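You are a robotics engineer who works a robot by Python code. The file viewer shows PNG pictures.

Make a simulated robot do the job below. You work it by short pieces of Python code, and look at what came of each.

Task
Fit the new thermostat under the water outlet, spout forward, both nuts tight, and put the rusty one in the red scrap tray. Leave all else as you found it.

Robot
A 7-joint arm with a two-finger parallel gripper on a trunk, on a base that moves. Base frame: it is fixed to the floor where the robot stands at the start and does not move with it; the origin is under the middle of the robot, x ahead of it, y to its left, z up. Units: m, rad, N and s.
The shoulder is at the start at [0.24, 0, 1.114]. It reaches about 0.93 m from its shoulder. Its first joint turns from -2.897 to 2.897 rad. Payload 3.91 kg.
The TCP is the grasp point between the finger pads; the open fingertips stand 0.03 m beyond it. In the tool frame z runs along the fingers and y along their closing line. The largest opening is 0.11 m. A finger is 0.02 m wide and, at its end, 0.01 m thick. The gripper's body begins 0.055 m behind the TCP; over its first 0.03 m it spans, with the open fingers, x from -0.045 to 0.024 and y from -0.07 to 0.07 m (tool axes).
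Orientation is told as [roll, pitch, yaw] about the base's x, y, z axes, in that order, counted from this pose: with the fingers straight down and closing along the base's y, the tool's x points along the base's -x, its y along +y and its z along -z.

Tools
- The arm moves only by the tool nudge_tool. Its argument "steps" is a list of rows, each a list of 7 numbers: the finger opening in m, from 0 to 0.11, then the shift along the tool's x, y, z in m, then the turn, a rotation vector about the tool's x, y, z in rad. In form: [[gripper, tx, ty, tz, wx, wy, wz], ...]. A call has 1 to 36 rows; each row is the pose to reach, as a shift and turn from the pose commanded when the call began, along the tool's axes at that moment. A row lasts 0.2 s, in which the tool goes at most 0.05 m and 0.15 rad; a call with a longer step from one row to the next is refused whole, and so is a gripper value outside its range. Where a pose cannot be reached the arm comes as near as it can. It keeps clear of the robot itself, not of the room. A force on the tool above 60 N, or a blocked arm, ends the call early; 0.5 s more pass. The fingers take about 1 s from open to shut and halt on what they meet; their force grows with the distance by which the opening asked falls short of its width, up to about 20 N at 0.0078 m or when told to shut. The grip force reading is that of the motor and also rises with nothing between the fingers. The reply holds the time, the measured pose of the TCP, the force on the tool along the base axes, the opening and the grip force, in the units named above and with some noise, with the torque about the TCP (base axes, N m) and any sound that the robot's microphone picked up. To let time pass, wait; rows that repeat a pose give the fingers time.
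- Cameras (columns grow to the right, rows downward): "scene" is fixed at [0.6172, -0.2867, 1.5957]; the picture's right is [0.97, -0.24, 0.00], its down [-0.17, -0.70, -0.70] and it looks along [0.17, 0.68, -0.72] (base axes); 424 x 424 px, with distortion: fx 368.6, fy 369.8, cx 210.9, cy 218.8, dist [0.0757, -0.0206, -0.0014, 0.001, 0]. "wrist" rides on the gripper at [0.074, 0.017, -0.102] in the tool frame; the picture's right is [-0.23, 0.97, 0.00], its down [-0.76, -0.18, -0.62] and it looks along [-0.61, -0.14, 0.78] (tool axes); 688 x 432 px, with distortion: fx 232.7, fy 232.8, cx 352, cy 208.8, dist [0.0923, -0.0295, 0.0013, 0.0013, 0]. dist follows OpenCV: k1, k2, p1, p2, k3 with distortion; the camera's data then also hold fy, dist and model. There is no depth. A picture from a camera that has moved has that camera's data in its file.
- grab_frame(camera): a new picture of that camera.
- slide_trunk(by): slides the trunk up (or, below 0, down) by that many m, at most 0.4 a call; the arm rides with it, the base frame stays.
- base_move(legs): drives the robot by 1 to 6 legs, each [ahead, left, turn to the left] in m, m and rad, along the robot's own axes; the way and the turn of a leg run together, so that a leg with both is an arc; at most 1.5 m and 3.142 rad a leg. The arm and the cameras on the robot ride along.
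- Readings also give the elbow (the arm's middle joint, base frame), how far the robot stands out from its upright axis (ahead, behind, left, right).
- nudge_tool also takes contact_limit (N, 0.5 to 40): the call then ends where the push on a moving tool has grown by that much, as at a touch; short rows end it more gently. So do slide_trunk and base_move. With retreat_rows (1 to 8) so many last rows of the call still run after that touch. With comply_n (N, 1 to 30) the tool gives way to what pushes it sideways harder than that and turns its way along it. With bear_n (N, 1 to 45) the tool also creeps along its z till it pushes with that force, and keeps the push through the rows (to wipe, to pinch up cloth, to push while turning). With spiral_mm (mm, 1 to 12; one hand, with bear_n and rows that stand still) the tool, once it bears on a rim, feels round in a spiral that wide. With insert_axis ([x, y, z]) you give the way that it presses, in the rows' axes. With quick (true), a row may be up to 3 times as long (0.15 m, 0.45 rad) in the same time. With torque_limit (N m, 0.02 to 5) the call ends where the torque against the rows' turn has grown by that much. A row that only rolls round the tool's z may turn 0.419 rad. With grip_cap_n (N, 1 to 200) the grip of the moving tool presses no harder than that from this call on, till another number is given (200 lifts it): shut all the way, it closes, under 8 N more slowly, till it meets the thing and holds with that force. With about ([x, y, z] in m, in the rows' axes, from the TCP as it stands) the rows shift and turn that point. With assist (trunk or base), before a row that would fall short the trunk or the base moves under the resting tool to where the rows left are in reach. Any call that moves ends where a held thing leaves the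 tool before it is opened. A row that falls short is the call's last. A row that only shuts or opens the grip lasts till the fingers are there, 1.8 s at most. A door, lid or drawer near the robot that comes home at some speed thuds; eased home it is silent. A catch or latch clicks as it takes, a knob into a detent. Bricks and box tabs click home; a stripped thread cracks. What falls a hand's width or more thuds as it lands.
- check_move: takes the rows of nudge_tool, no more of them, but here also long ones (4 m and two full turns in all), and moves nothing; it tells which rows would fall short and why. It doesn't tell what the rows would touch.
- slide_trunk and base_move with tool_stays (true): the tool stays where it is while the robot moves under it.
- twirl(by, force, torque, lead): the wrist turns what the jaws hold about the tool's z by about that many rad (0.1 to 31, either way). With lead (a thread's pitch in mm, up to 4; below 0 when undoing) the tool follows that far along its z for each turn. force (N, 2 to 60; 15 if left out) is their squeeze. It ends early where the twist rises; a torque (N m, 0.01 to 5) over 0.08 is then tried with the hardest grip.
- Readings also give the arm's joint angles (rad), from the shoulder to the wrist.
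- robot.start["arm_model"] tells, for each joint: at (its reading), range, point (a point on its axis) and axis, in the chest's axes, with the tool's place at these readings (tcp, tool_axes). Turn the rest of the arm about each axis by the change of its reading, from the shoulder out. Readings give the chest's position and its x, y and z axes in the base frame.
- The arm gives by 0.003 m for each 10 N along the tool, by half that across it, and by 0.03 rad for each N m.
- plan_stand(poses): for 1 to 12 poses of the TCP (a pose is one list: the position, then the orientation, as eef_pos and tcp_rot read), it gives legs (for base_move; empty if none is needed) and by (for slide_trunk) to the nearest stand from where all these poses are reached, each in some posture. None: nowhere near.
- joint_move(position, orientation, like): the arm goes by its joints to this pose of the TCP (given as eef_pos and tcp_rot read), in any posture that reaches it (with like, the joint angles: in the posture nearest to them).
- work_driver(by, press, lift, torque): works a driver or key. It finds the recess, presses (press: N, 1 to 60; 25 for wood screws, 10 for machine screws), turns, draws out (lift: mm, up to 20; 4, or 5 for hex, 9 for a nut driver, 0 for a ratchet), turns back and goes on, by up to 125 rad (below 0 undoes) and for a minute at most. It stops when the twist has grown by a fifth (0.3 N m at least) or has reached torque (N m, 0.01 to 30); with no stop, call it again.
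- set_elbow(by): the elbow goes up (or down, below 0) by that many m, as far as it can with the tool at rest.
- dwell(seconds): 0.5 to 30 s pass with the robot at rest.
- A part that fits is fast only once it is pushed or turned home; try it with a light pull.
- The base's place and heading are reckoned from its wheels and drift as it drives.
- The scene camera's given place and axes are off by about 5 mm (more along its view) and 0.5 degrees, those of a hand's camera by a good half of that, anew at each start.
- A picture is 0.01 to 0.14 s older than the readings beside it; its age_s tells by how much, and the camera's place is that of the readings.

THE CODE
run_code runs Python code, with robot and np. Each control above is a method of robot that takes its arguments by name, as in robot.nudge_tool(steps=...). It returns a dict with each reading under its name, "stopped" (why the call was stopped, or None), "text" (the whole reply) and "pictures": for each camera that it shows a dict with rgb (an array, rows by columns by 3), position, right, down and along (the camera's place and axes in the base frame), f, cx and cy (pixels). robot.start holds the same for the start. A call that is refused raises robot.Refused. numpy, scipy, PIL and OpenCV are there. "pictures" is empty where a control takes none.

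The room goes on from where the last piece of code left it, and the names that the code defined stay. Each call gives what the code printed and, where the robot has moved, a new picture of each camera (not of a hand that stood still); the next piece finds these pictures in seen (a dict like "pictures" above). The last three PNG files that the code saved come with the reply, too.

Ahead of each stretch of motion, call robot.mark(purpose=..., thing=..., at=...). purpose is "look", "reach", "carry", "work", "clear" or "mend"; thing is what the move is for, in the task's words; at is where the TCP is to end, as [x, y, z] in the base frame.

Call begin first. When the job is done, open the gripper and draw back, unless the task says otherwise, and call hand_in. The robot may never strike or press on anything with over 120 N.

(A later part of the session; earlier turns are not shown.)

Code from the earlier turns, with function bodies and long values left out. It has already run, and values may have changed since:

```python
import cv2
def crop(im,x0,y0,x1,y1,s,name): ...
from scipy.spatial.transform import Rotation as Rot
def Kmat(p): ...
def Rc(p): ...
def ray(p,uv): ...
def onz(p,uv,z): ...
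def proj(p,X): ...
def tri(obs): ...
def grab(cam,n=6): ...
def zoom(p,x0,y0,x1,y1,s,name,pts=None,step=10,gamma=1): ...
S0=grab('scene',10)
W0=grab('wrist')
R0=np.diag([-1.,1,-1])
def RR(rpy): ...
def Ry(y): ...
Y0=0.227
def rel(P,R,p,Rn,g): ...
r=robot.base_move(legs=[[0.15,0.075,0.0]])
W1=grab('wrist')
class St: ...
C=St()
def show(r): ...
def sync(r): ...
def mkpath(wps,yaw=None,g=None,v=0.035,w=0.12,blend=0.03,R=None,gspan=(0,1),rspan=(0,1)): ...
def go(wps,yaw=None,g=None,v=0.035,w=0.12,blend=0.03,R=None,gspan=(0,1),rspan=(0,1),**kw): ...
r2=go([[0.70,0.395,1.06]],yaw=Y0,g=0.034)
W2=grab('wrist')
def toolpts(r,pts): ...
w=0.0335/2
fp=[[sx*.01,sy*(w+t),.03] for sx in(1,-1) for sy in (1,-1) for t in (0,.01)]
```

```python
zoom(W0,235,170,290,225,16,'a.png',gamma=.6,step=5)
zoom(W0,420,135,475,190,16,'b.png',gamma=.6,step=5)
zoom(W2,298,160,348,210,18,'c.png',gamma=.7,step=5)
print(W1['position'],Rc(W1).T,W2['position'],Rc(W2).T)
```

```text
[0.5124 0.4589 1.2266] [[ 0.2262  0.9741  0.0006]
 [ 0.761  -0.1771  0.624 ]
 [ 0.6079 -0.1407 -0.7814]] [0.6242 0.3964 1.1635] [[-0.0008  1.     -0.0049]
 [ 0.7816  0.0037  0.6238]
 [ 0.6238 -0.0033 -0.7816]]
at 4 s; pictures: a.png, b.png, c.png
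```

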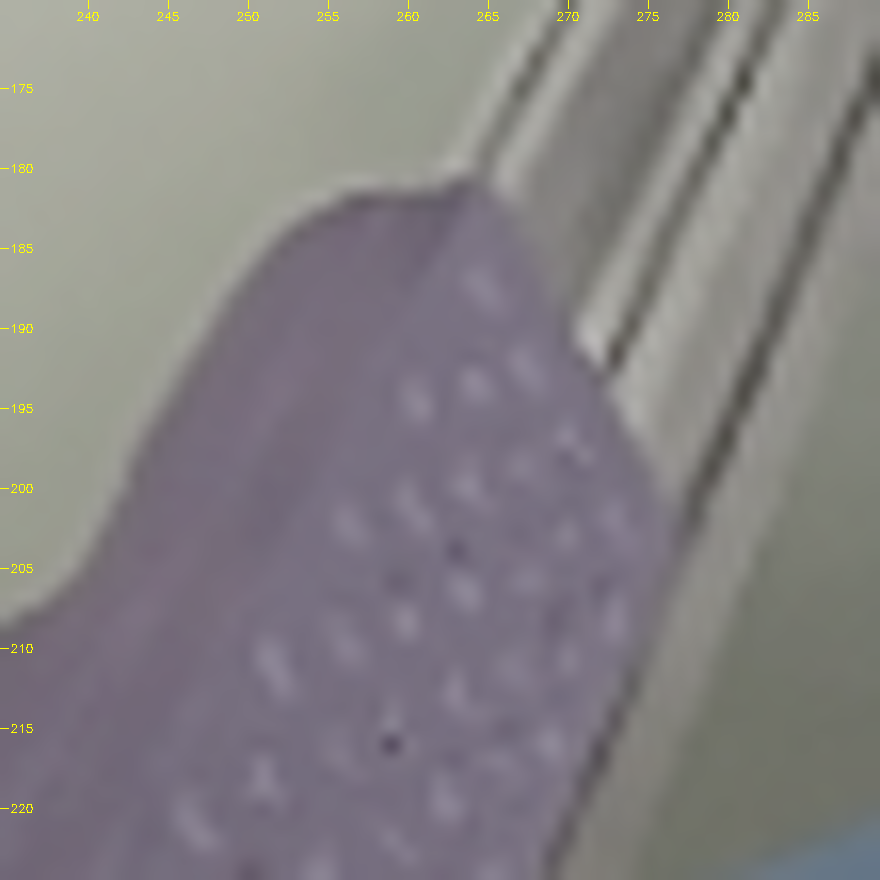

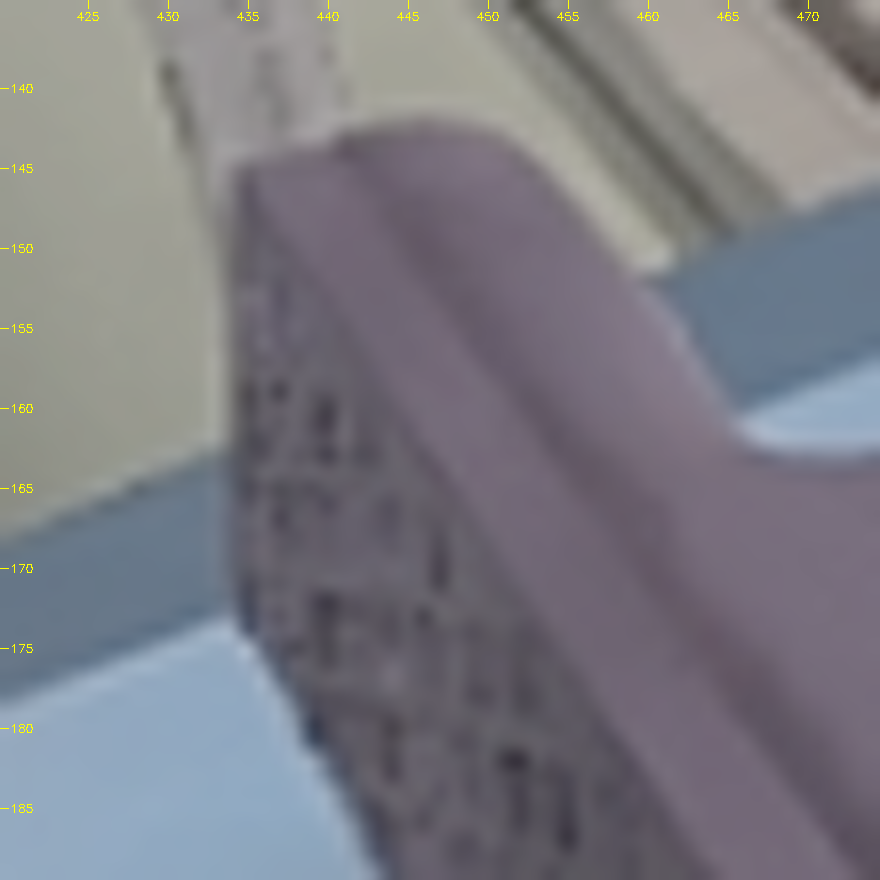

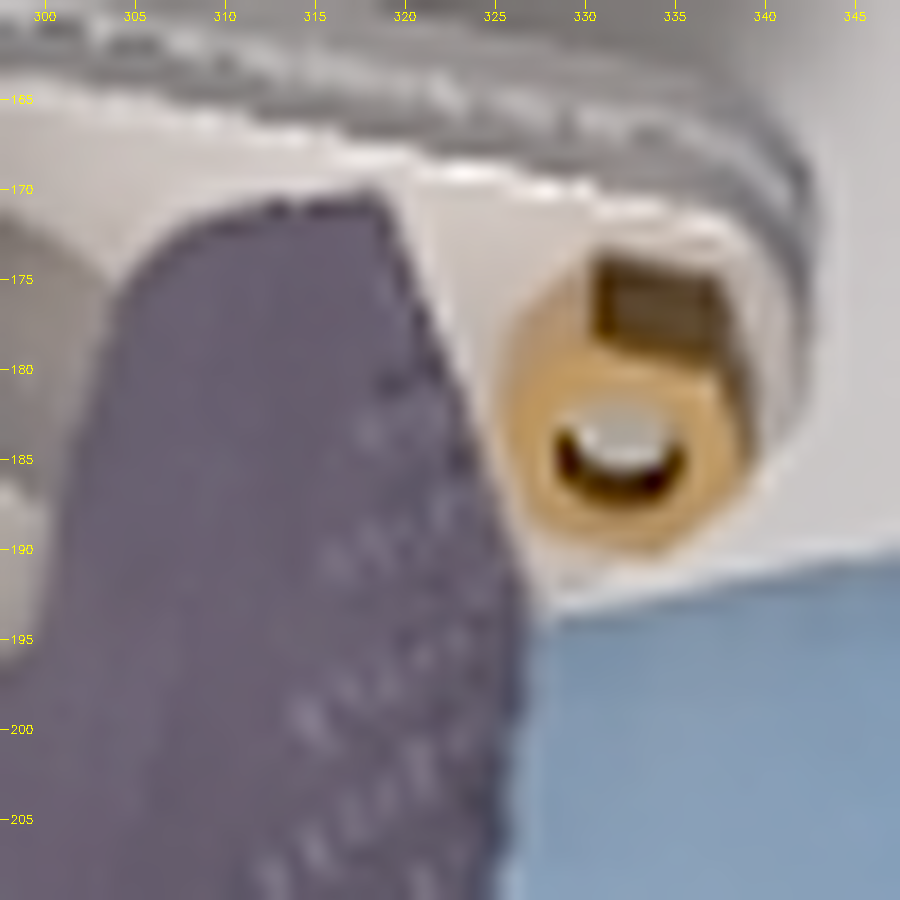

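```python
print(r2['pictures'].keys())
for p in [r2['pictures'].get('wrist'),seen.get('wrist'),robot.grab_frame(camera='wrist')['pictures']['wrist']]:
    if p: print(p['position'],p['along'],p['right'])
from scipy.optimize import least_squares
Mp=np.array([0.0742,0.0168,-0.1037])
a_=np.array([-0.6066,-0.1414,0.7823]);r_=np.array([-0.227,0.9739,0]);a_/=np.linalg.norm(a_);r_-=a_*(a_@r_);r_/=np.linalg.norm(r_)
MR=np.array([r_,np.cross(a_,r_),a_]).T
def toolof(W):
    u,_,vt=np.linalg.svd(Rc(W)@MR.T);R=u@vt
    return W['position']-R@Mp,R
def blob(p,uv,rad):
    g=p['rgb'].astype(float).mean(2);uv=np.array(uv,float)
    for it in range(3):
        x0,y0=int(round(uv[0])),int(round(uv[1]));n=int(rad)+1
        yy,xx=np.mgrid[y0-n:y0+n+1,x0-n:x0+n+1];v=g[yy,xx];m=np.hypot(xx-uv[0],yy-uv[1])<=rad
        hi=np.percentile(v[m],85);w=np.clip((0.85*hi-v)/(0.3*hi),0,1)*m
        uv=np.array([(w*xx).sum(),(w*yy).sum()])/w.sum()
    return uv
FR={'W0':W0,'W1':W1,'W2':W2}
OBS=[('S','FL',blob(S0,(185.5,224.6),2.6)),('S','FR',blob(S0,(211.2,265),2.8)),('S','BR',blob(S0,(243.6,251.5),2.8)),('S','nL',(204,207.8)),('S','nR',(224,235.7)),('S','sp',(195,217.7)),('S','tc',(123.5,180)),('S','cFL',(181.3,224.3)),('S','cFR',(210,269.8)),('S','cup',(260.8,321.8)),
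('W0','FL',(388.3,231.7)),('W0','tc',(533,134.3)),('W0','cFL',(390.3,227.3)),
('W1','FL',blob(W1,(335.8,180),4)),('W1','BL',blob(W1,(357.8,215.2),3.4)),('W1','nL',(335.5,225.3)),('W1','nR',(283,245.3)),('W1','sp',(287.3,231.1)),('W1','cFL',(338,173.7)),('W1','cBL',(363.7,216.2)),('W1','cFR',(276,201.2)),
('W2','FL',blob(W2,(342.3,121.5),5.5)),('W2','BL',blob(W2,(358,183.3),4.6)),('W2','FR',blob(W2,(230,147),5.3)),('W2','nL',(332,184.4)),('W2','nR',(246,201.4)),('W2','sp',(259,171.3)),('W2','cFR',(220.2,141.7)),('W2','cFL',(347.5,112.3)),('W2','cBL',(364.6,186.6)),('W2','cup',(103.6,193.5))]
FING=[(0.11,1,-1,(264.8,180.4)),(0.11,-1,-1,(277,203)),(0.11,1,1,(434,144.6)),(0.11,-1,1,(433.9,172.8)),(0.0337,1,-1,(318.7,169.8)),(0.0337,-1,-1,(327.2,193.5)),(0.0337,1,1,(371.8,158.2))]
def camfrom(base,pos,Rm):
    p=dict(base);p['position']=pos;p['right'],p['down'],p['along']=Rm.T;return p
def wcam(P,R,x,base=W0): return camfrom(base,P+R@(Mp+x[:3]),R@MR@Rot.from_rotvec(x[3:6]).as_matrix())
def scam(x,base=S0): return camfrom(base,S0['position']+x[:3],Rc(S0)@Rot.from_rotvec(x[3:6]).as_matrix())
def BA(verbose=True,fw=0.5):
    global XW,XS,PT,FD,FP
    names=sorted({n for f,n,u in OBS if sum(o[1]==n for o in OBS)>1});fs=list(FR)
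    X0=[tri([(S0 if f=='S' else FR[f],u) for f,m,u in OBS if m==n])[0] for n in names]
    TP={f:toolof(FR[f]) for f in fs}
    def res(x,det=False):
        xw,xs,fp=x[:6],x[6:12],x[12:15];fd=x[15:15+6*len(fs)].reshape(-1,6);X=x[15+6*len(fs):].reshape(-1,3)
        out=[xw/np.r_[[.003]*3,[.005]*3],xs/np.r_[[.006]*3,[.009]*3],(fp-[.009,0,.03])/[.002,.001,.001]];D=[]
        for f in ['S']+fs:
            if f=='S': c=scam(xs)
            else:
                d=fd[fs.index(f)];c=wcam(TP[f][0]+d[:3],Rot.from_rotvec(d[3:]).as_matrix()@TP[f][1],xw)
                out.append(d/(np.r_[.004,.004,.0005,.0015,.0015,.003] if f=='W0' else np.r_[[.0005]*3,[.0015]*3]))
            o=[(names.index(n),u) for ff,n,u in OBS if ff==f and n in names]
            if not o: continue
            e=proj(c,X[[i for i,u in o]])-np.array([u for i,u in o]);out.append(e.ravel()/.3);D.append((f,{names[i]:np.round(q,1).tolist() for (i,u),q in zip(o,e) if np.abs(q).max()>.5}))
        c=wcam(np.zeros(3),np.eye(3),xw)
        e=proj(c,[[sx*fp[0],sy*(w/2+fp[1]),fp[2]] for w,sx,sy,u in FING])-np.array([f[3] for f in FING]);out.append(e.ravel()/fw);D.append(('fing',np.round(e,1).tolist()))
        return D if det else np.concatenate(out)
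    x0=np.r_[np.zeros(12),.009,0,.03,np.zeros(6*len(fs)),np.ravel(X0)]
    s=least_squares(res,x0,x_scale=0.001,loss='soft_l1',f_scale=2);x=s.x;sd=np.sqrt(np.diag(np.linalg.inv(s.jac.T@s.jac)))
    XW,XS,FP=x[:6],x[6:12],x[12:15];FD=dict(zip(fs,x[15:15+6*len(fs)].reshape(-1,6)));PT=dict(zip(names,x[15+6*len(fs):].reshape(-1,3)))
    if verbose:
        print('XW',XW,sd[:6],'\nXS',XS,'\nFP',FP,'cost',s.cost)
        for n,q in zip(names,sd[15+6*len(fs):].reshape(-1,3)): print(n,PT[n],q)
        for f in fs: print(f,FD[f])
        print(res(x,True))
def cal(W,name=None):
    P,R=toolof(W)
    if name: d=FD[name];P=P+d[:3];R=Rot.from_rotvec(d[3:]).as_matrix()@R
    return wcam(P,R,XW,W)
BA()
```

```text
dict_keys([])
[0.6242 0.3964 1.1635] [ 0.6238 -0.0033 -0.7816] [-0.0008  1.     -0.0049]
[0.6242 0.3964 1.1635] [ 0.6238 -0.0033 -0.7816] [-0.0008  1.     -0.0049]
XW [ 0.0051  0.0034 -0.0019 -0.0053  0.0051  0.0003] [0.0008 0.0007 0.0013 0.0041 0.004  0.0025] 
XS [-0.     -0.0013  0.0049 -0.0021 -0.0007 -0.0039] 
FP [0.0099 0.0008 0.0303] cost 136.79313595386944
BL [0.8032 0.408  0.877 ] [0.0029 0.0011 0.0043]
FL [0.7155 0.387  0.8753] [0.0014 0.0009 0.0029]
FR [0.7505 0.2407 0.8745] [0.0015 0.0016 0.0026]
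cBL [0.8112 0.4182 0.8733] [0.0031 0.0011 0.0044]
cFL [0.7054 0.3933 0.8733] [0.0013 0.0009 0.0029]
cFR [0.7448 0.2301 0.8705] [0.0015 0.0017 0.0027]
cup [0.8133 0.0615 0.8909] [0.0019 0.0025 0.0027]
nL [0.7652 0.3759 0.9382] [0.0017 0.0009 0.0026]
nR [0.79   0.2715 0.9387] [0.0017 0.0014 0.0024]
sp [0.7286 0.3127 0.9736] [0.0014 0.0011 0.0022]
tc [0.5684 0.632  0.86  ] [0.0019 0.0034 0.0049]
W0 [ 0.0033  0.0025  0.0001  0.0002 -0.0002 -0.0004]
W1 [ 0.0002  0.0001  0.0001 -0.0013 -0.0002  0.0005]
W2 [-0.0002 -0.0001 -0.0002  0.0014  0.0001 -0.0003]
[('S', {}), ('W0', {}), ('W1', {'cFR': [-14.3, 5.4]}), ('W2', {'cFR': [0.9, -0.3]}), ('fing', [[-0.3, 0.1], [0.0, 0.1], [-0.0, 0.2], [0.1, -0.2], [0.1, -0.3], [0.3, -0.0], [-0.1, 0.1]])]
at 4 s; pictures: none, as the robot has not moved
```

```python
OBS=[o for o in OBS if (o[0],o[1])!=('W1','cFR')];BA()
c=cal(W2,'W2')
def hexfit(c,uvs,z):
    X=np.array([onz(c,u,z) for u in uvs]);m=X.mean(0);d=X-m;a=np.arctan2(d[:,1],d[:,0])
    return m,np.hypot(d[:,0],d[:,1]).mean(),np.angle(np.exp(6j*a).mean())/6
print(hexfit(c,[(330.7,178.2),(337.2,180.3),(339.2,186.3),(333.9,190.7),(327,188.5),(325.2,182.5)],PT['nL'][2]))
print(hexfit(c,[(238.3,199.7),(242.7,195.4),(250,197.2),(253.7,202.8),(249.2,207.3),(242,205.5)],PT['nR'][2]))
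for t,b in[((330.7,178.2),(330.7,173.4)),((337.2,180.3),(337,175.2)),((242.7,195.4),(246.2,190.5))]:
    X=onz(c,t,.9385);print([ (h,np.round(proj(c,X-[0,0,h])[0]-b,1)) for h in(.009,.010,.011,.012)])
```

```text
XW [ 0.0047  0.0034 -0.0022 -0.0023  0.0044 -0.    ] [0.0007 0.0007 0.0013 0.0037 0.0039 0.0025] 
XS [ 0.0016 -0.0019  0.0047 -0.0039 -0.0015 -0.0022] 
FP [0.0098 0.0008 0.0304] cost 7.294476036374577
BL [0.8052 0.4077 0.8729] [0.0029 0.0011 0.0043]
FL [0.7161 0.3867 0.8724] [0.0014 0.0009 0.0029]
FR [0.751  0.2393 0.8729] [0.0015 0.0016 0.0026]
cBL [0.8133 0.418  0.8692] [0.0031 0.0011 0.0044]
cFL [0.7059 0.393  0.8704] [0.0013 0.0009 0.0029]
cFR [0.7451 0.2282 0.8702] [0.0015 0.0016 0.0026]
cup [0.8137 0.0597 0.8901] [0.0019 0.0025 0.0027]
nL [0.7663 0.3754 0.9358] [0.0017 0.0009 0.0025]
nR [0.7909 0.2703 0.9368] [0.0017 0.0014 0.0024]
sp [0.7295 0.3117 0.9716] [0.0014 0.0011 0.0022]
tc [0.5689 0.634  0.8559] [0.0019 0.0034 0.005 ]
W0 [ 0.0026  0.0022  0.0001  0.0002 -0.0002 -0.0002]
W1 [ 0.0002  0.0001 -0.     -0.     -0.      0.0004]
W2 [-0.0002 -0.0001 -0.0001  0.0002 -0.0001 -0.0003]
[('S', {}), ('W0', {}), ('W1', {}), ('W2', {}), ('fing', [[-0.3, 0.1], [0.0, 0.1], [-0.0, 0.1], [0.1, -0.2], [0.1, -0.3], [0.2, -0.0], [-0.1, 0.1]])]
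(array([0.7666, 0.3757, 0.9358]), np.float64(0.008529938275418253), np.float64(0.1978948915661113))
(array([0.7911, 0.2705, 0.9368]), np.float64(0.008945271765545678), np.float64(0.21822660423662335))
[(0.009, array([0.6, 0.7])), (0.01, array([0.6, 0.3])), (0.011, array([ 0.7, -0.2])), (0.012, array([ 0.7, -0.6]))]
[(0.009, array([0.6, 1. ])), (0.01, array([0.6, 0.6])), (0.011, array([0.7, 0.1])), (0.012, array([ 0.7, -0.3]))]
[(0.009, array([-0.7,  0.6])), (0.01, array([-0.4,  0.1])), (0.011, array([-0.1, -0.4])), (0.012, array([ 0.2, -0.8]))]
at 4 s; pictures: none, as the robot has not moved
```

```python
robot.mark(purpose='reach',thing='left nut of the water outlet',at=[0.766,0.3755,0.985])
r3=go([[0.766,0.3755,1.035],[0.766,0.3755,0.985]],yaw=Y0,g=0.026,v=0.03); W3=grab('wrist'); S3=grab('scene')
c=cal(W3);print(toolof(W3)[0])
zoom(W3,285,120,395,210,9,'a.png',pts=proj(c,list(PT.values())),gamma=.8)
zoom(W3,130,20,420,250,3.5,'b.png',pts=proj(c,list(PT.values())),step=20)
print(dict(zip(PT,np.round(proj(c,list(PT.values())),1).tolist())))
```

```text
{'stopped': None, 'time_s': 5.5, 'eef_pos': [0.7659, 0.3767, 0.9833], 'tcp_rot': [-0.002, -0.001, 0.228], 'contact_force': [0.1, 0.6, 0.0], 'torque': [0.0, -0.02, -0.02], 'width': 0.026, 'grip_force': 0.1, 'joint angles': [-1.621, 1.768, 1.522, 1.859, -1.777, -1.56, -0.469], 'elbow': [0.4082, 0.4296, 1.1866], "joints allow a turn about the tool's z of": [3.491, -2.269], 'chest position': [0.2908, 0.0765, 1.1143]}
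[0.7665 0.3766 0.9839]
{'BL': [379.3, 168.9], 'FL': [362.0, 67.6], 'FR': [190.9, 111.3], 'cBL': [388.0, 173.8], 'cFL': [370.7, 51.2], 'cFR': [175.7, 102.6], 'cup': [15.8, 182.6], 'nL': [347.1, 164.0], 'nR': [211.8, 191.7], 'sp': [217.6, 130.2], 'tc': [-188.1, 713.1]}
at 5 s; pictures: scene, wrist, a.png, b.png
```

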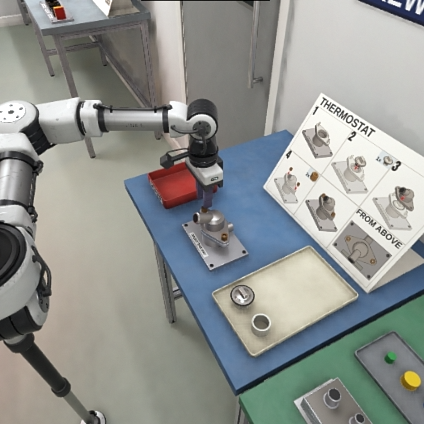

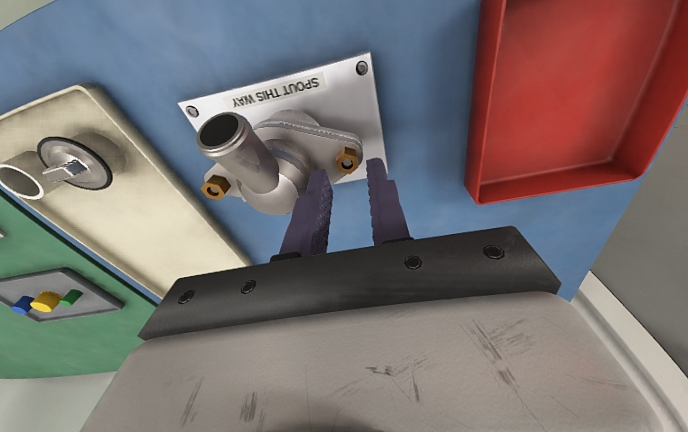

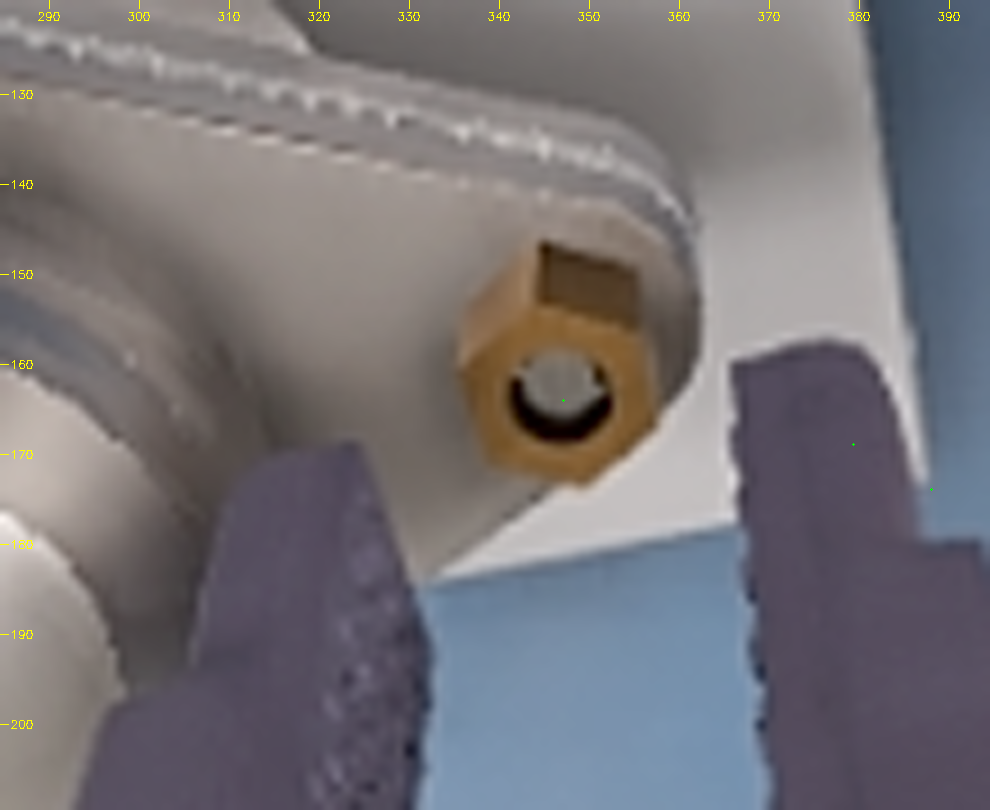

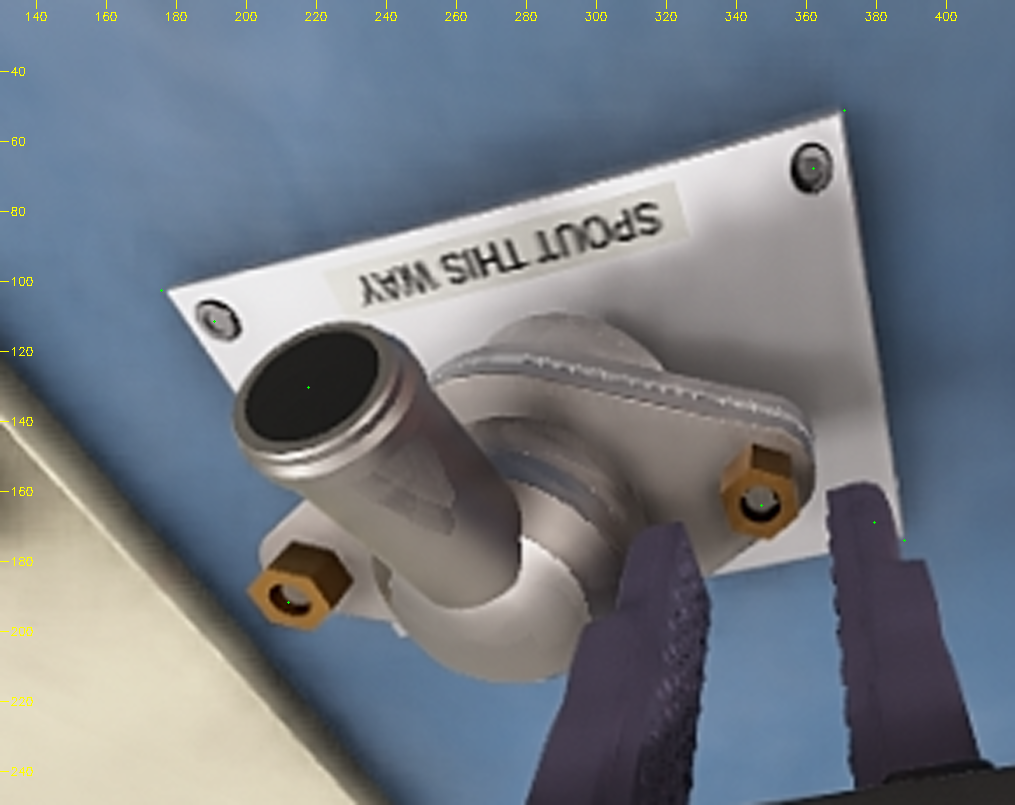

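```python
FR['W3']=W3
OBS+=[('W3','nL',(346.9,163.4)),('W3','nR',(212.5,190.6)),('W3','sp',(218.3,129.5)),('W3','FL',(361.5,67.5)),('W3','FR',(192,111)),('W3','cFL',(370,51.6)),('W3','cFR',(177,102.6))]
FING+=[(0.026,1,-1,(324.4,168.4)),(0.026,-1,-1,(332.8,192.5)),(0.026,1,1,(365.6,160))]
BA()
c=cal(W3,'W3');print('tool',toolof(W3)[0]+FD['W3'][:3],C.P)
def hexpts(X,a,R=.0087,h=.011): return [np.array(X)+[R*np.cos(a+k*np.pi/3),R*np.sin(a+k*np.pi/3),-z] for k in range(6) for z in(0,h)]
def circ(X,R,n=36): return [np.array(X)+[R*np.cos(t),R*np.sin(t),0] for t in np.linspace(0,2*np.pi,n,endpoint=False)]
zoom(W3,325,140,370,180,20,'a.png',pts=proj(c,hexpts(PT['nL'],Y0)+circ(PT['nL'],.0043)),gamma=.8,step=5)
zoom(W3,192,168,237,208,20,'b.png',pts=proj(c,hexpts(PT['nR'],Y0)+circ(PT['nR'],.0043)),gamma=.8,step=5)
```

```text
XW [ 0.0042  0.0034 -0.0022  0.0006  0.004  -0.0003] [0.0006 0.0005 0.0012 0.0029 0.0029 0.0024] 
XS [ 0.0019 -0.0041  0.006  -0.0052 -0.0015 -0.0013] 
FP [0.0098 0.0007 0.0304] cost 9.495645258342618
BL [0.8057 0.4077 0.8707] [0.0026 0.0007 0.0039]
FL [0.7163 0.3864 0.87  ] [0.0008 0.0006 0.0019]
FR [0.7514 0.2384 0.8704] [0.001  0.0011 0.002 ]
cBL [0.8138 0.418  0.8669] [0.0027 0.0007 0.004 ]
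cFL [0.7063 0.3927 0.8677] [0.0008 0.0006 0.0019]
cFR [0.7455 0.2272 0.8677] [0.0009 0.0011 0.002 ]
cup [0.8143 0.0581 0.888 ] [0.0014 0.002  0.0022]
nL [0.7671 0.3752 0.9336] [0.001  0.0005 0.0019]
nR [0.7915 0.2696 0.9346] [0.0011 0.0009 0.0017]
sp [0.73   0.3111 0.9699] [0.0008 0.0007 0.0016]
tc [0.5689 0.6353 0.853 ] [0.0017 0.0027 0.0038]
W0 [ 0.002   0.0018  0.      0.0001 -0.0001 -0.    ]
W1 [ 0.0001  0.0001 -0.      0.0001  0.0001  0.0004]
W2 [-0.0002 -0.0002 -0.0005  0.0006 -0.0001 -0.0001]
W3 [ 0.      0.0001  0.0004 -0.0005  0.0001 -0.0003]
[('S', {}), ('W0', {}), ('W1', {}), ('W2', {}), ('W3', {}), ('fing', [[-0.3, 0.2], [-0.0, 0.2], [-0.1, 0.2], [0.2, -0.2], [0.1, -0.3], [0.3, -0.0], [-0.2, 0.2], [0.1, -0.0], [-0.1, -0.0], [0.1, -0.3]])]
tool [0.7665 0.3767 0.9842] [0.766  0.3755 0.985 ]
at 5 s; pictures: a.png, b.png
```

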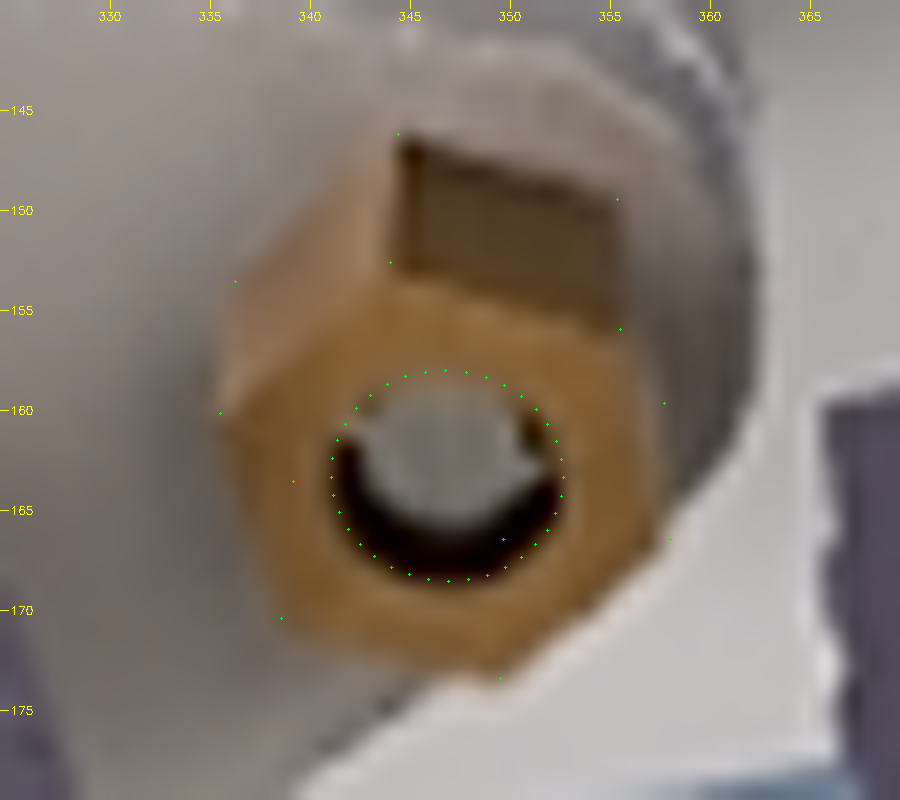

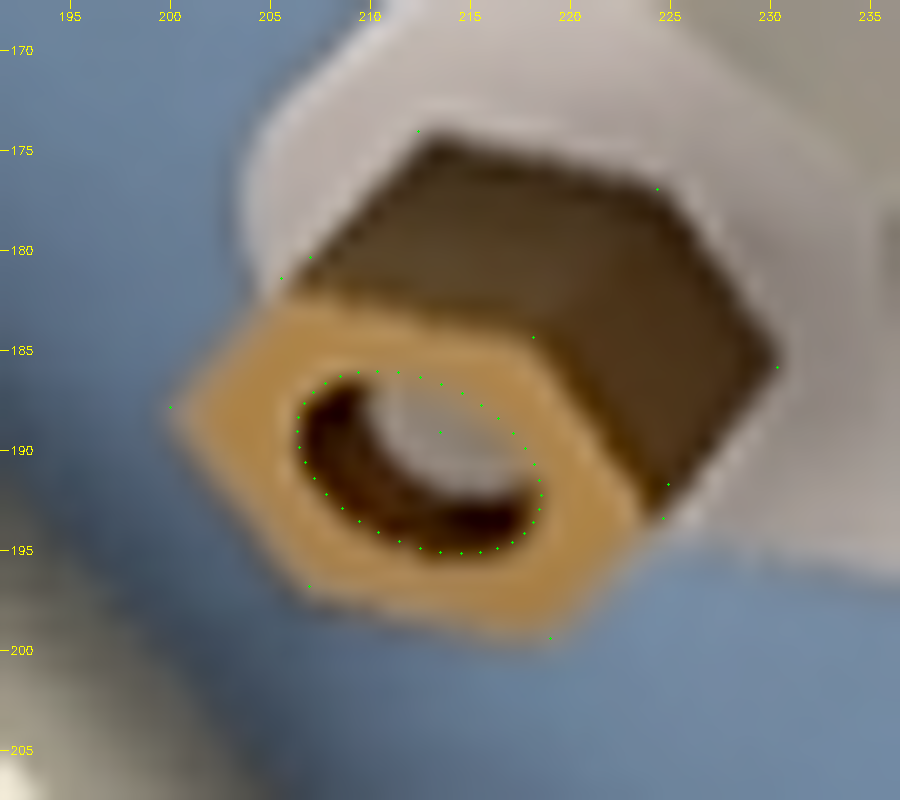

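```python
C.P=C.P+[0.0003,0.0012,-0.0009]
robot.mark(purpose='reach',thing='left nut of the water outlet',at=[0.767,0.3752,0.955])
r4=go([[0.7671,0.3752,0.955]],yaw=Y0,v=0.008,contact_limit=5); W4=grab('wrist')
c=cal(W4);print(toolof(W4)[0])
zoom(W4,310,145,390,215,12,'a.png',pts=proj(c,hexpts(PT['nL'],Y0)+circ(PT['nL'],.0043)),gamma=.8,step=5)
```

```text
{'stopped': None, 'time_s': 7.5, 'eef_pos': [0.767, 0.3749, 0.9558], 'tcp_rot': [-0.002, -0.001, 0.228], 'contact_force': [1.9, 0.1, 0.8], 'torque': [0.01, -0.08, 0.07], 'width': 0.0261, 'grip_force': 0.1, 'joint angles': [-1.618, 1.724, 1.564, 1.873, -1.724, -1.529, -0.482], 'elbow': [0.4103, 0.4319, 1.169], "joints allow a turn about the tool's z of": [3.491, -2.443], 'chest position': [0.2908, 0.0764, 1.1143]}
[0.7662 0.3759 0.9555]
at 7 s; pictures: scene, wrist, a.png
```

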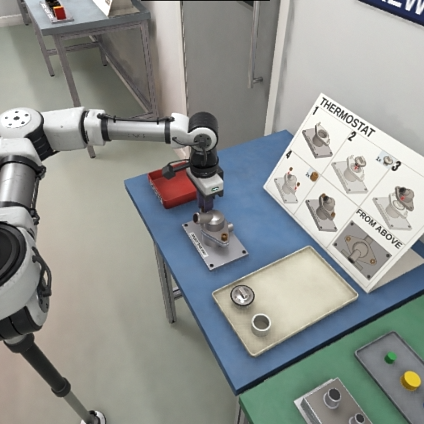

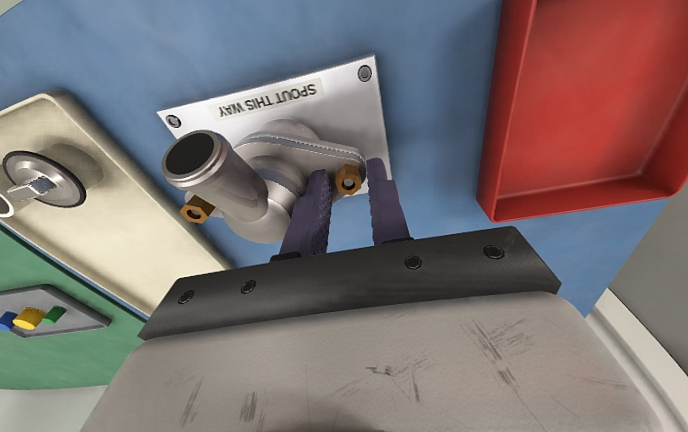

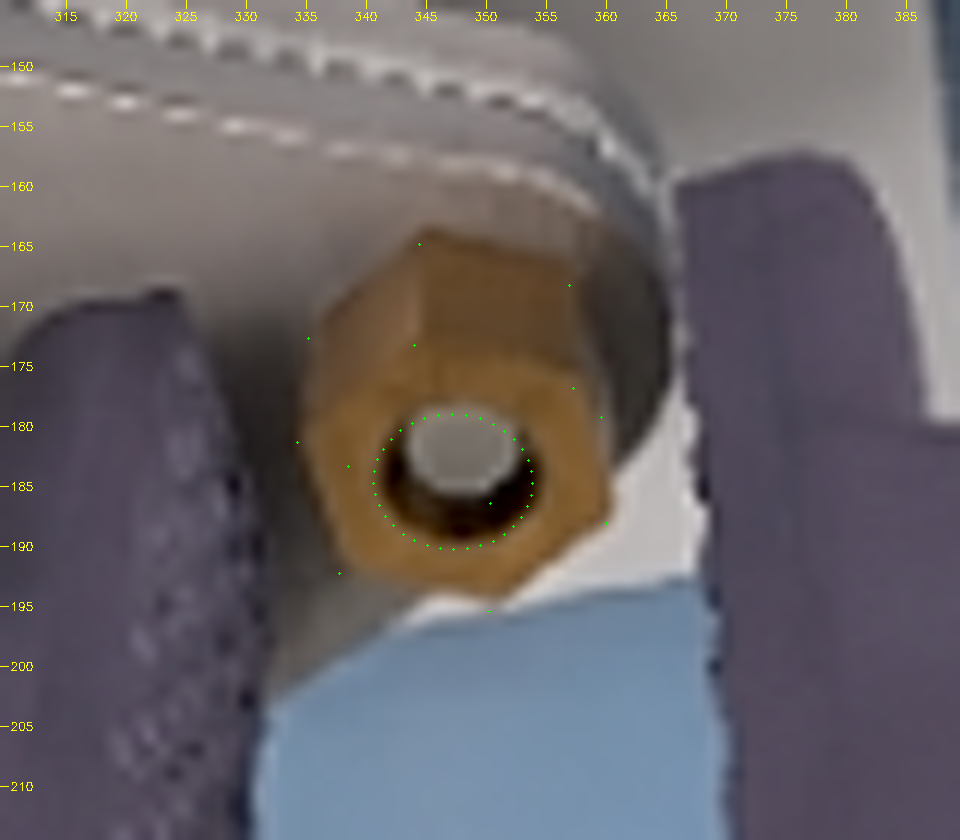

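```python
FR['W4']=W4
OBS+=[('W4','nL',(347.9,183.6))]
zoom(W4,150,100,240,230,7,'a.png',pts=proj(c,list(PT.values())))
zoom(W4,345,45,385,95,14,'b.png',pts=proj(c,list(PT.values())),step=5)
TC=wcam(np.zeros(3),np.eye(3),XW)
for z in(.018,.02,.021,.022,.024): print(onz(TC,(347.9,183.6),z))
```

```text
[0.0025 0.0005 0.018 ]
[0.0013 0.0001 0.02  ]
[ 0.0007 -0.      0.021 ]
[ 0.0001 -0.0002  0.022 ]
[-0.0011 -0.0005  0.024 ]
at 7 s; pictures: a.png, b.png
```

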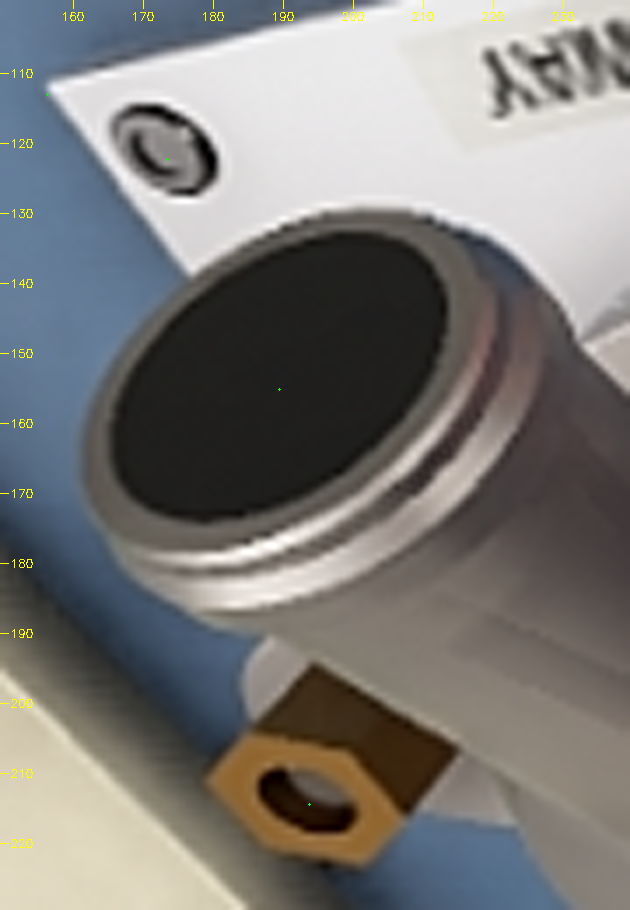

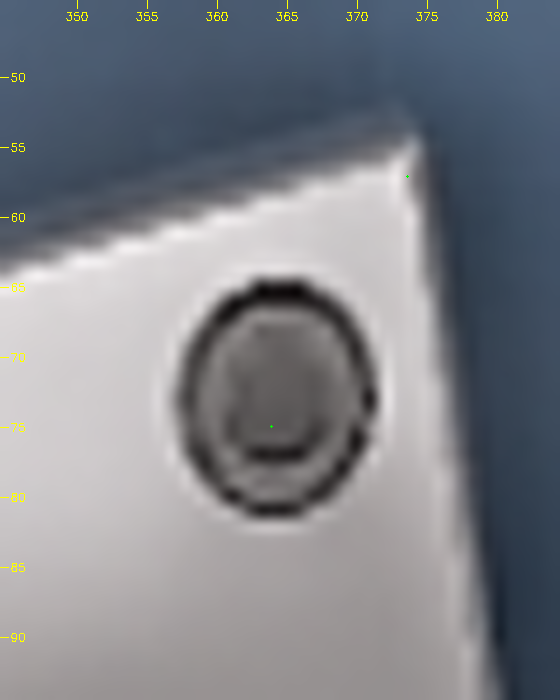

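```python
OBS+=[('W4','nR',(193.4,213.6)),('W4','FL',(364.2,73)),('W4','FR',(173,120.9)),('W4','cFL',(374.2,55.3)),('W4','cFR',(156,111.7))]
BA()
robot.mark(purpose='work',thing='left nut of the water outlet',at=[0.767,0.3752,0.961])
r5=robot.twirl(by=-12.6,force=20,torque=1.0,lead=-1.25); print(r5['text'])
W5=grab('wrist');zoom(W5,310,145,390,215,12,'a.png',gamma=.8,step=5)
```

```text
XW [ 0.0041  0.0033 -0.0023  0.0016  0.0041 -0.0002] [0.0006 0.0005 0.0012 0.0026 0.0026 0.0024] 
XS [ 0.0017 -0.0035  0.0058 -0.005  -0.0018 -0.001 ] 
FP [0.0098 0.0007 0.0304] cost 11.141280473800151
BL [0.805  0.4078 0.8711] [0.0026 0.0006 0.0038]
FL [0.7156 0.3865 0.8707] [0.0007 0.0005 0.0018]
FR [0.7507 0.2389 0.8708] [0.0009 0.0009 0.0018]
cBL [0.813  0.4181 0.8674] [0.0027 0.0006 0.0039]
cFL [0.7058 0.3929 0.8683] [0.0007 0.0005 0.0017]
cFR [0.745  0.2276 0.8681] [0.0008 0.001  0.0018]
cup [0.8137 0.0587 0.8881] [0.0013 0.0018 0.002 ]
nL [0.7664 0.3754 0.9341] [0.0009 0.0004 0.0017]
nR [0.7909 0.27   0.935 ] [0.001  0.0008 0.0016]
sp [0.7295 0.3114 0.9702] [0.0007 0.0006 0.0015]
tc [0.5685 0.6346 0.8542] [0.0016 0.0026 0.0036]
W0 [ 0.0024  0.0019  0.      0.0001 -0.0002 -0.    ]
W1 [ 0.0001  0.0001  0.     -0.0001  0.0001  0.0004]
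W2 [-0.0003 -0.0001 -0.0005  0.0007  0.0001 -0.0001]
W3 [-0.0004  0.0002  0.0004 -0.0004  0.0004 -0.0002]
W4 [ 0.0005 -0.0002 -0.      0.0001 -0.0003 -0.0001]
[('S', {}), ('W0', {}), ('W1', {}), ('W2', {}), ('W3', {}), ('W4', {}), ('fing', [[-0.3, 0.2], [-0.0, 0.2], [-0.1, 0.2], [0.1, -0.2], [0.1, -0.2], [0.3, -0.0], [-0.2, 0.2], [0.1, -0.0], [-0.1, -0.0], [0.1, -0.3]])]
time_s: 36.4
eef_pos: [0.7655, 0.374, 0.9607]
tcp_rot: [0.001, 0.002, 0.267]
contact_force: [0.5, -0.3, 0.1]
mean force: [-0.33, -0.06, -1.64]
torque: [0.01, 0.02, 0.02]
width: 0.0232
grip_force: 0.1
joint angles: [-1.525, 1.274, 1.19, 1.874, -1.379, -2.014, -0.513]
elbow: [0.4394, 0.4213, 1.0163]
trunk travel left (down, up): [-0.624, 0.058]
robot x, y, heading: [0.1474, 0.0769, 0.002]
stands out: [0.663, 0.34, 0.413, 0.34]
chest position: [0.2912, 0.0743, 1.1095]
chest axes: [[1.0, 0.0007, 0.0], [-0.0007, 1.0, 0.0], [0.0, 0.0, 1.0]]
fingers rolled: -12.601
strokes: 6
at 36 s; pictures: scene, wrist, a.png
```

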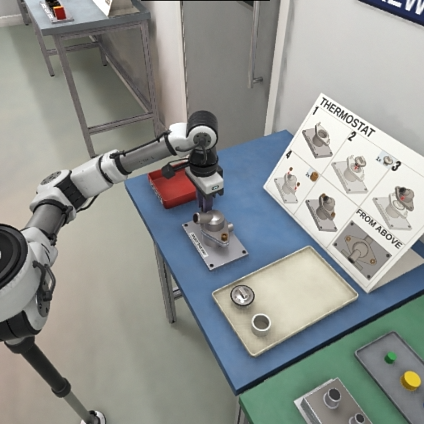

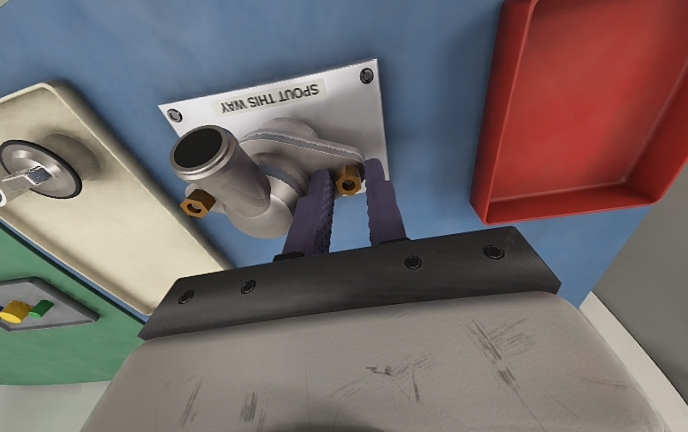

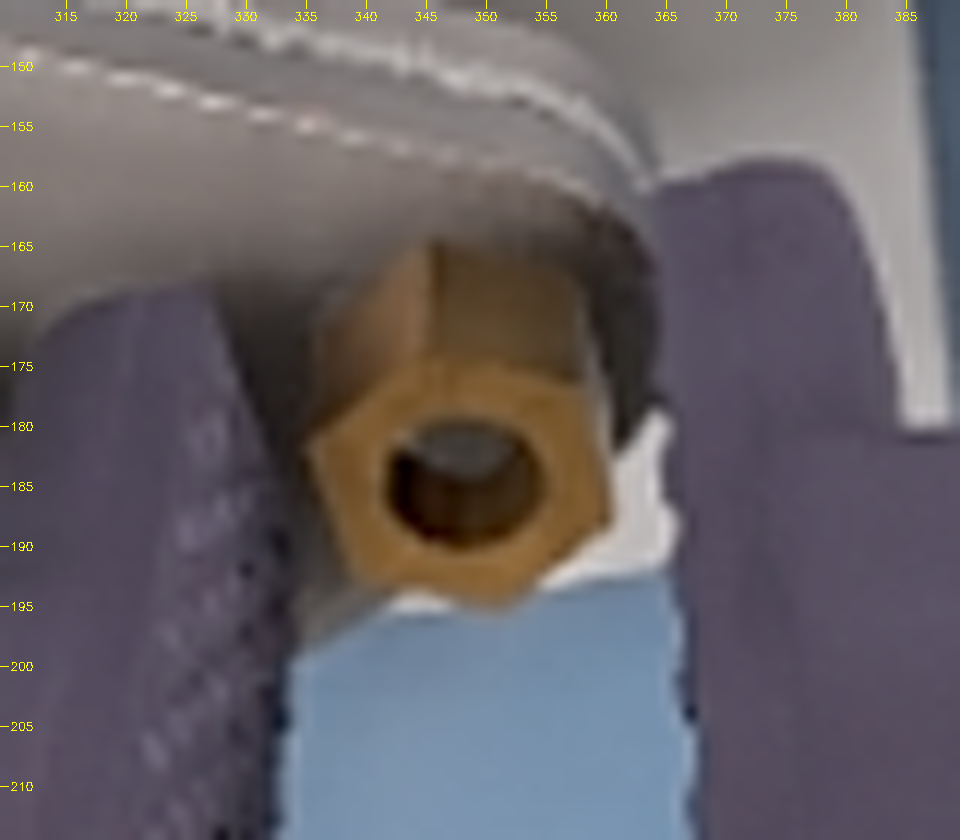

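```python
ZP=0.8682
REF=cal(W3,'W3')
ex=np.array([np.cos(Y0),np.sin(Y0),0]);ey=np.array([-np.sin(Y0),np.cos(Y0),0]);ez=np.array([0,0,1.])
LM={'FL':PT['FL'].copy(),'FR':PT['FR'].copy()}
for i,u in enumerate([(245,101),(262,96),(280,92),(296,87),(310,84)]): LM['t%d'%i]=onz(REF,u,ZP)
def ortho(c,X,half,res=0.0003,a=None,b=None,gray=True):
    a=ex if a is None else a;b=ey if b is None else b
    n=int(round(half/res));g=np.arange(-n,n+1)*res;A,B=np.meshgrid(g,g,indexing='ij')
    uv=proj(c,X+A.reshape(-1,1)*a+B.reshape(-1,1)*b).reshape(2*n+1,2*n+1,2).astype(np.float32)
    im=c['rgb'].astype(np.float32).mean(2) if gray else c['rgb']
    return cv2.remap(im,uv[...,0],uv[...,1],cv2.INTER_CUBIC)
def track(c,X,ref=None,half=.0066,srch=.0051,res=.0003):
    T=ortho(ref or REF,X,half,res);I=ortho(c,X,half+srch,res)
    m=cv2.matchTemplate(I,T,cv2.TM_CCOEFF_NORMED);i,j=np.unravel_index(m.argmax(),m.shape);n=m.shape[0]//2
    if min(i,j)==0 or max(i,j)==2*n: return None,0
    di=.5*(m[i-1,j]-m[i+1,j])/(m[i-1,j]-2*m[i,j]+m[i+1,j]);dj=.5*(m[i,j-1]-m[i,j+1])/(m[i,j-1]-2*m[i,j]+m[i,j+1])
    return proj(c,X+(i+di-n)*res*ex+(j+dj-n)*res*ey)[0],m.max()
def loc(W,extra=[],verbose=True,thr=.75):
    c=cal(W);P,R=toolof(W);o=[]
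    for n,X in LM.items():
        u,s=track(c,X)
        if s>thr:o.append((X,u))
    o+=extra
    def res(d): return np.r_[(proj(wcam(P+d[:3],Rot.from_rotvec(d[3:]).as_matrix()@R,XW),[a for a,b in o])-np.array([b for a,b in o])).ravel()/.3,d/np.r_[[.003]*3,[.0015]*3]]
    s=least_squares(res,np.zeros(6),x_scale=.001,loss='soft_l1');d=s.x
    P2,R2=P+d[:3],Rot.from_rotvec(d[3:]).as_matrix()@R
    if verbose: print('loc n',len(o),'cost %.1f'%s.cost,'cam-read',P,'true',P2,'d',d,'rpy',Rot.from_matrix(R2@R0).as_euler('xyz'))
    c=wcam(P2,R2,XW,W);c['P']=P2;c['R']=R2;return c
c4=loc(W4,[(PT['nR'],(193.4,213.6))]);c5=loc(W5)
print(track(c5,PT['nR'],half=.0051),proj(c5,PT['nR']))
for h in (.002,.0025,.003,.004,.005): print(h,proj(c5,PT['nL']+[0,0,h]))
zoom(W5,150,50,400,240,4,'a.png',pts=proj(c5,list(PT.values())))
```

```text
loc n 8 cost 0.5 cam-read [0.7662 0.3759 0.9555] true [0.767  0.3756 0.9553] d [ 0.0008 -0.0003 -0.0002 -0.0001 -0.0001 -0.0006] rpy [-0.0035 -0.0009  0.2303]
loc n 7 cost 0.3 cam-read [0.7658 0.3763 0.9605] true [0.7655 0.3754 0.9595] d [-0.0003 -0.0009 -0.001  -0.      0.      0.0001] rpy [0.0006 0.0008 0.267 ]
(array([193.9462, 207.4133]), np.float32(0.9609511)) [[193.8526 207.4702]]
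0.002 [[348.204  183.7367]]
0.0025 [[348.1969 184.149 ]]
0.003 [[348.1898 184.5634]]
0.004 [[348.1754 185.3985]]
0.005 [[348.1609 186.2423]]
at 36 s; pictures: a.png
```

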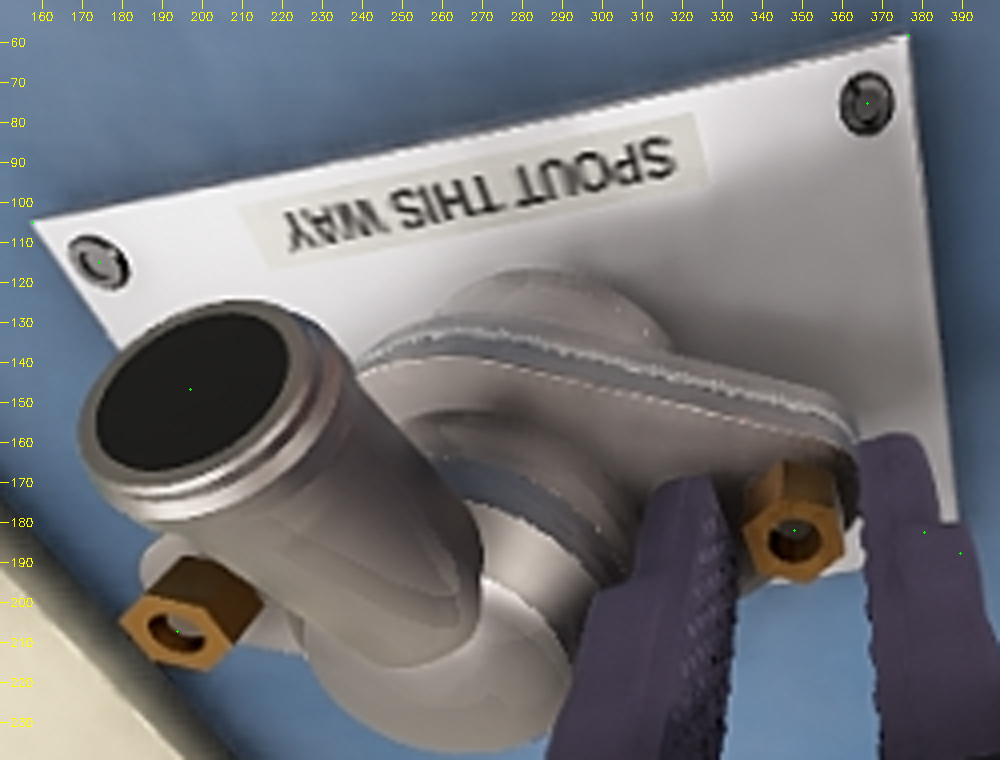

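```python
robot.mark(purpose='work',thing='left nut of the water outlet',at=[0.766,0.375,0.966])
r6=robot.twirl(by=-25.1,force=20,torque=1.0,lead=-1.5); print(r6['text'])
W6=grab('wrist');c6=loc(W6);zoom(W6,310,145,390,215,12,'a.png',gamma=.8,step=5)
```

```text
time_s: 72.2
eef_pos: [0.7661, 0.376, 0.969]
tcp_rot: [0.0, 0.004, 2.376]
contact_force: [-0.6, 0.6, -0.2]
torque: [0.0, -0.04, 0.02]
width: 0.0142
grip_force: 20.1
joint angles: [-1.555, 1.372, 1.244, 1.871, -1.47, -1.934, -2.639]
elbow: [0.4287, 0.4315, 1.0473]
trunk travel left (down, up): [-0.623, 0.06]
robot x, y, heading: [0.1474, 0.0769, 0.002]
stands out: [0.677, 0.34, 0.419, 0.34]
chest position: [0.2917, 0.075, 1.1083]
chest axes: [[1.0, 0.0007, 0.0], [-0.0007, 1.0, 0.0], [0.0, 0.0, 1.0]]
fingers rolled: -14.661
strokes: 6
stopped: it has come off its thread and is still held
loc n 1 cost 0.2 cam-read [0.7638 0.3749 0.9659] true [0.7646 0.3765 0.9661] d [ 0.0008  0.0017  0.0002  0.     -0.     -0.    ] rpy [-0.0021  0.0037  2.375 ]
at 72 s; pictures: scene, wrist, a.png
```

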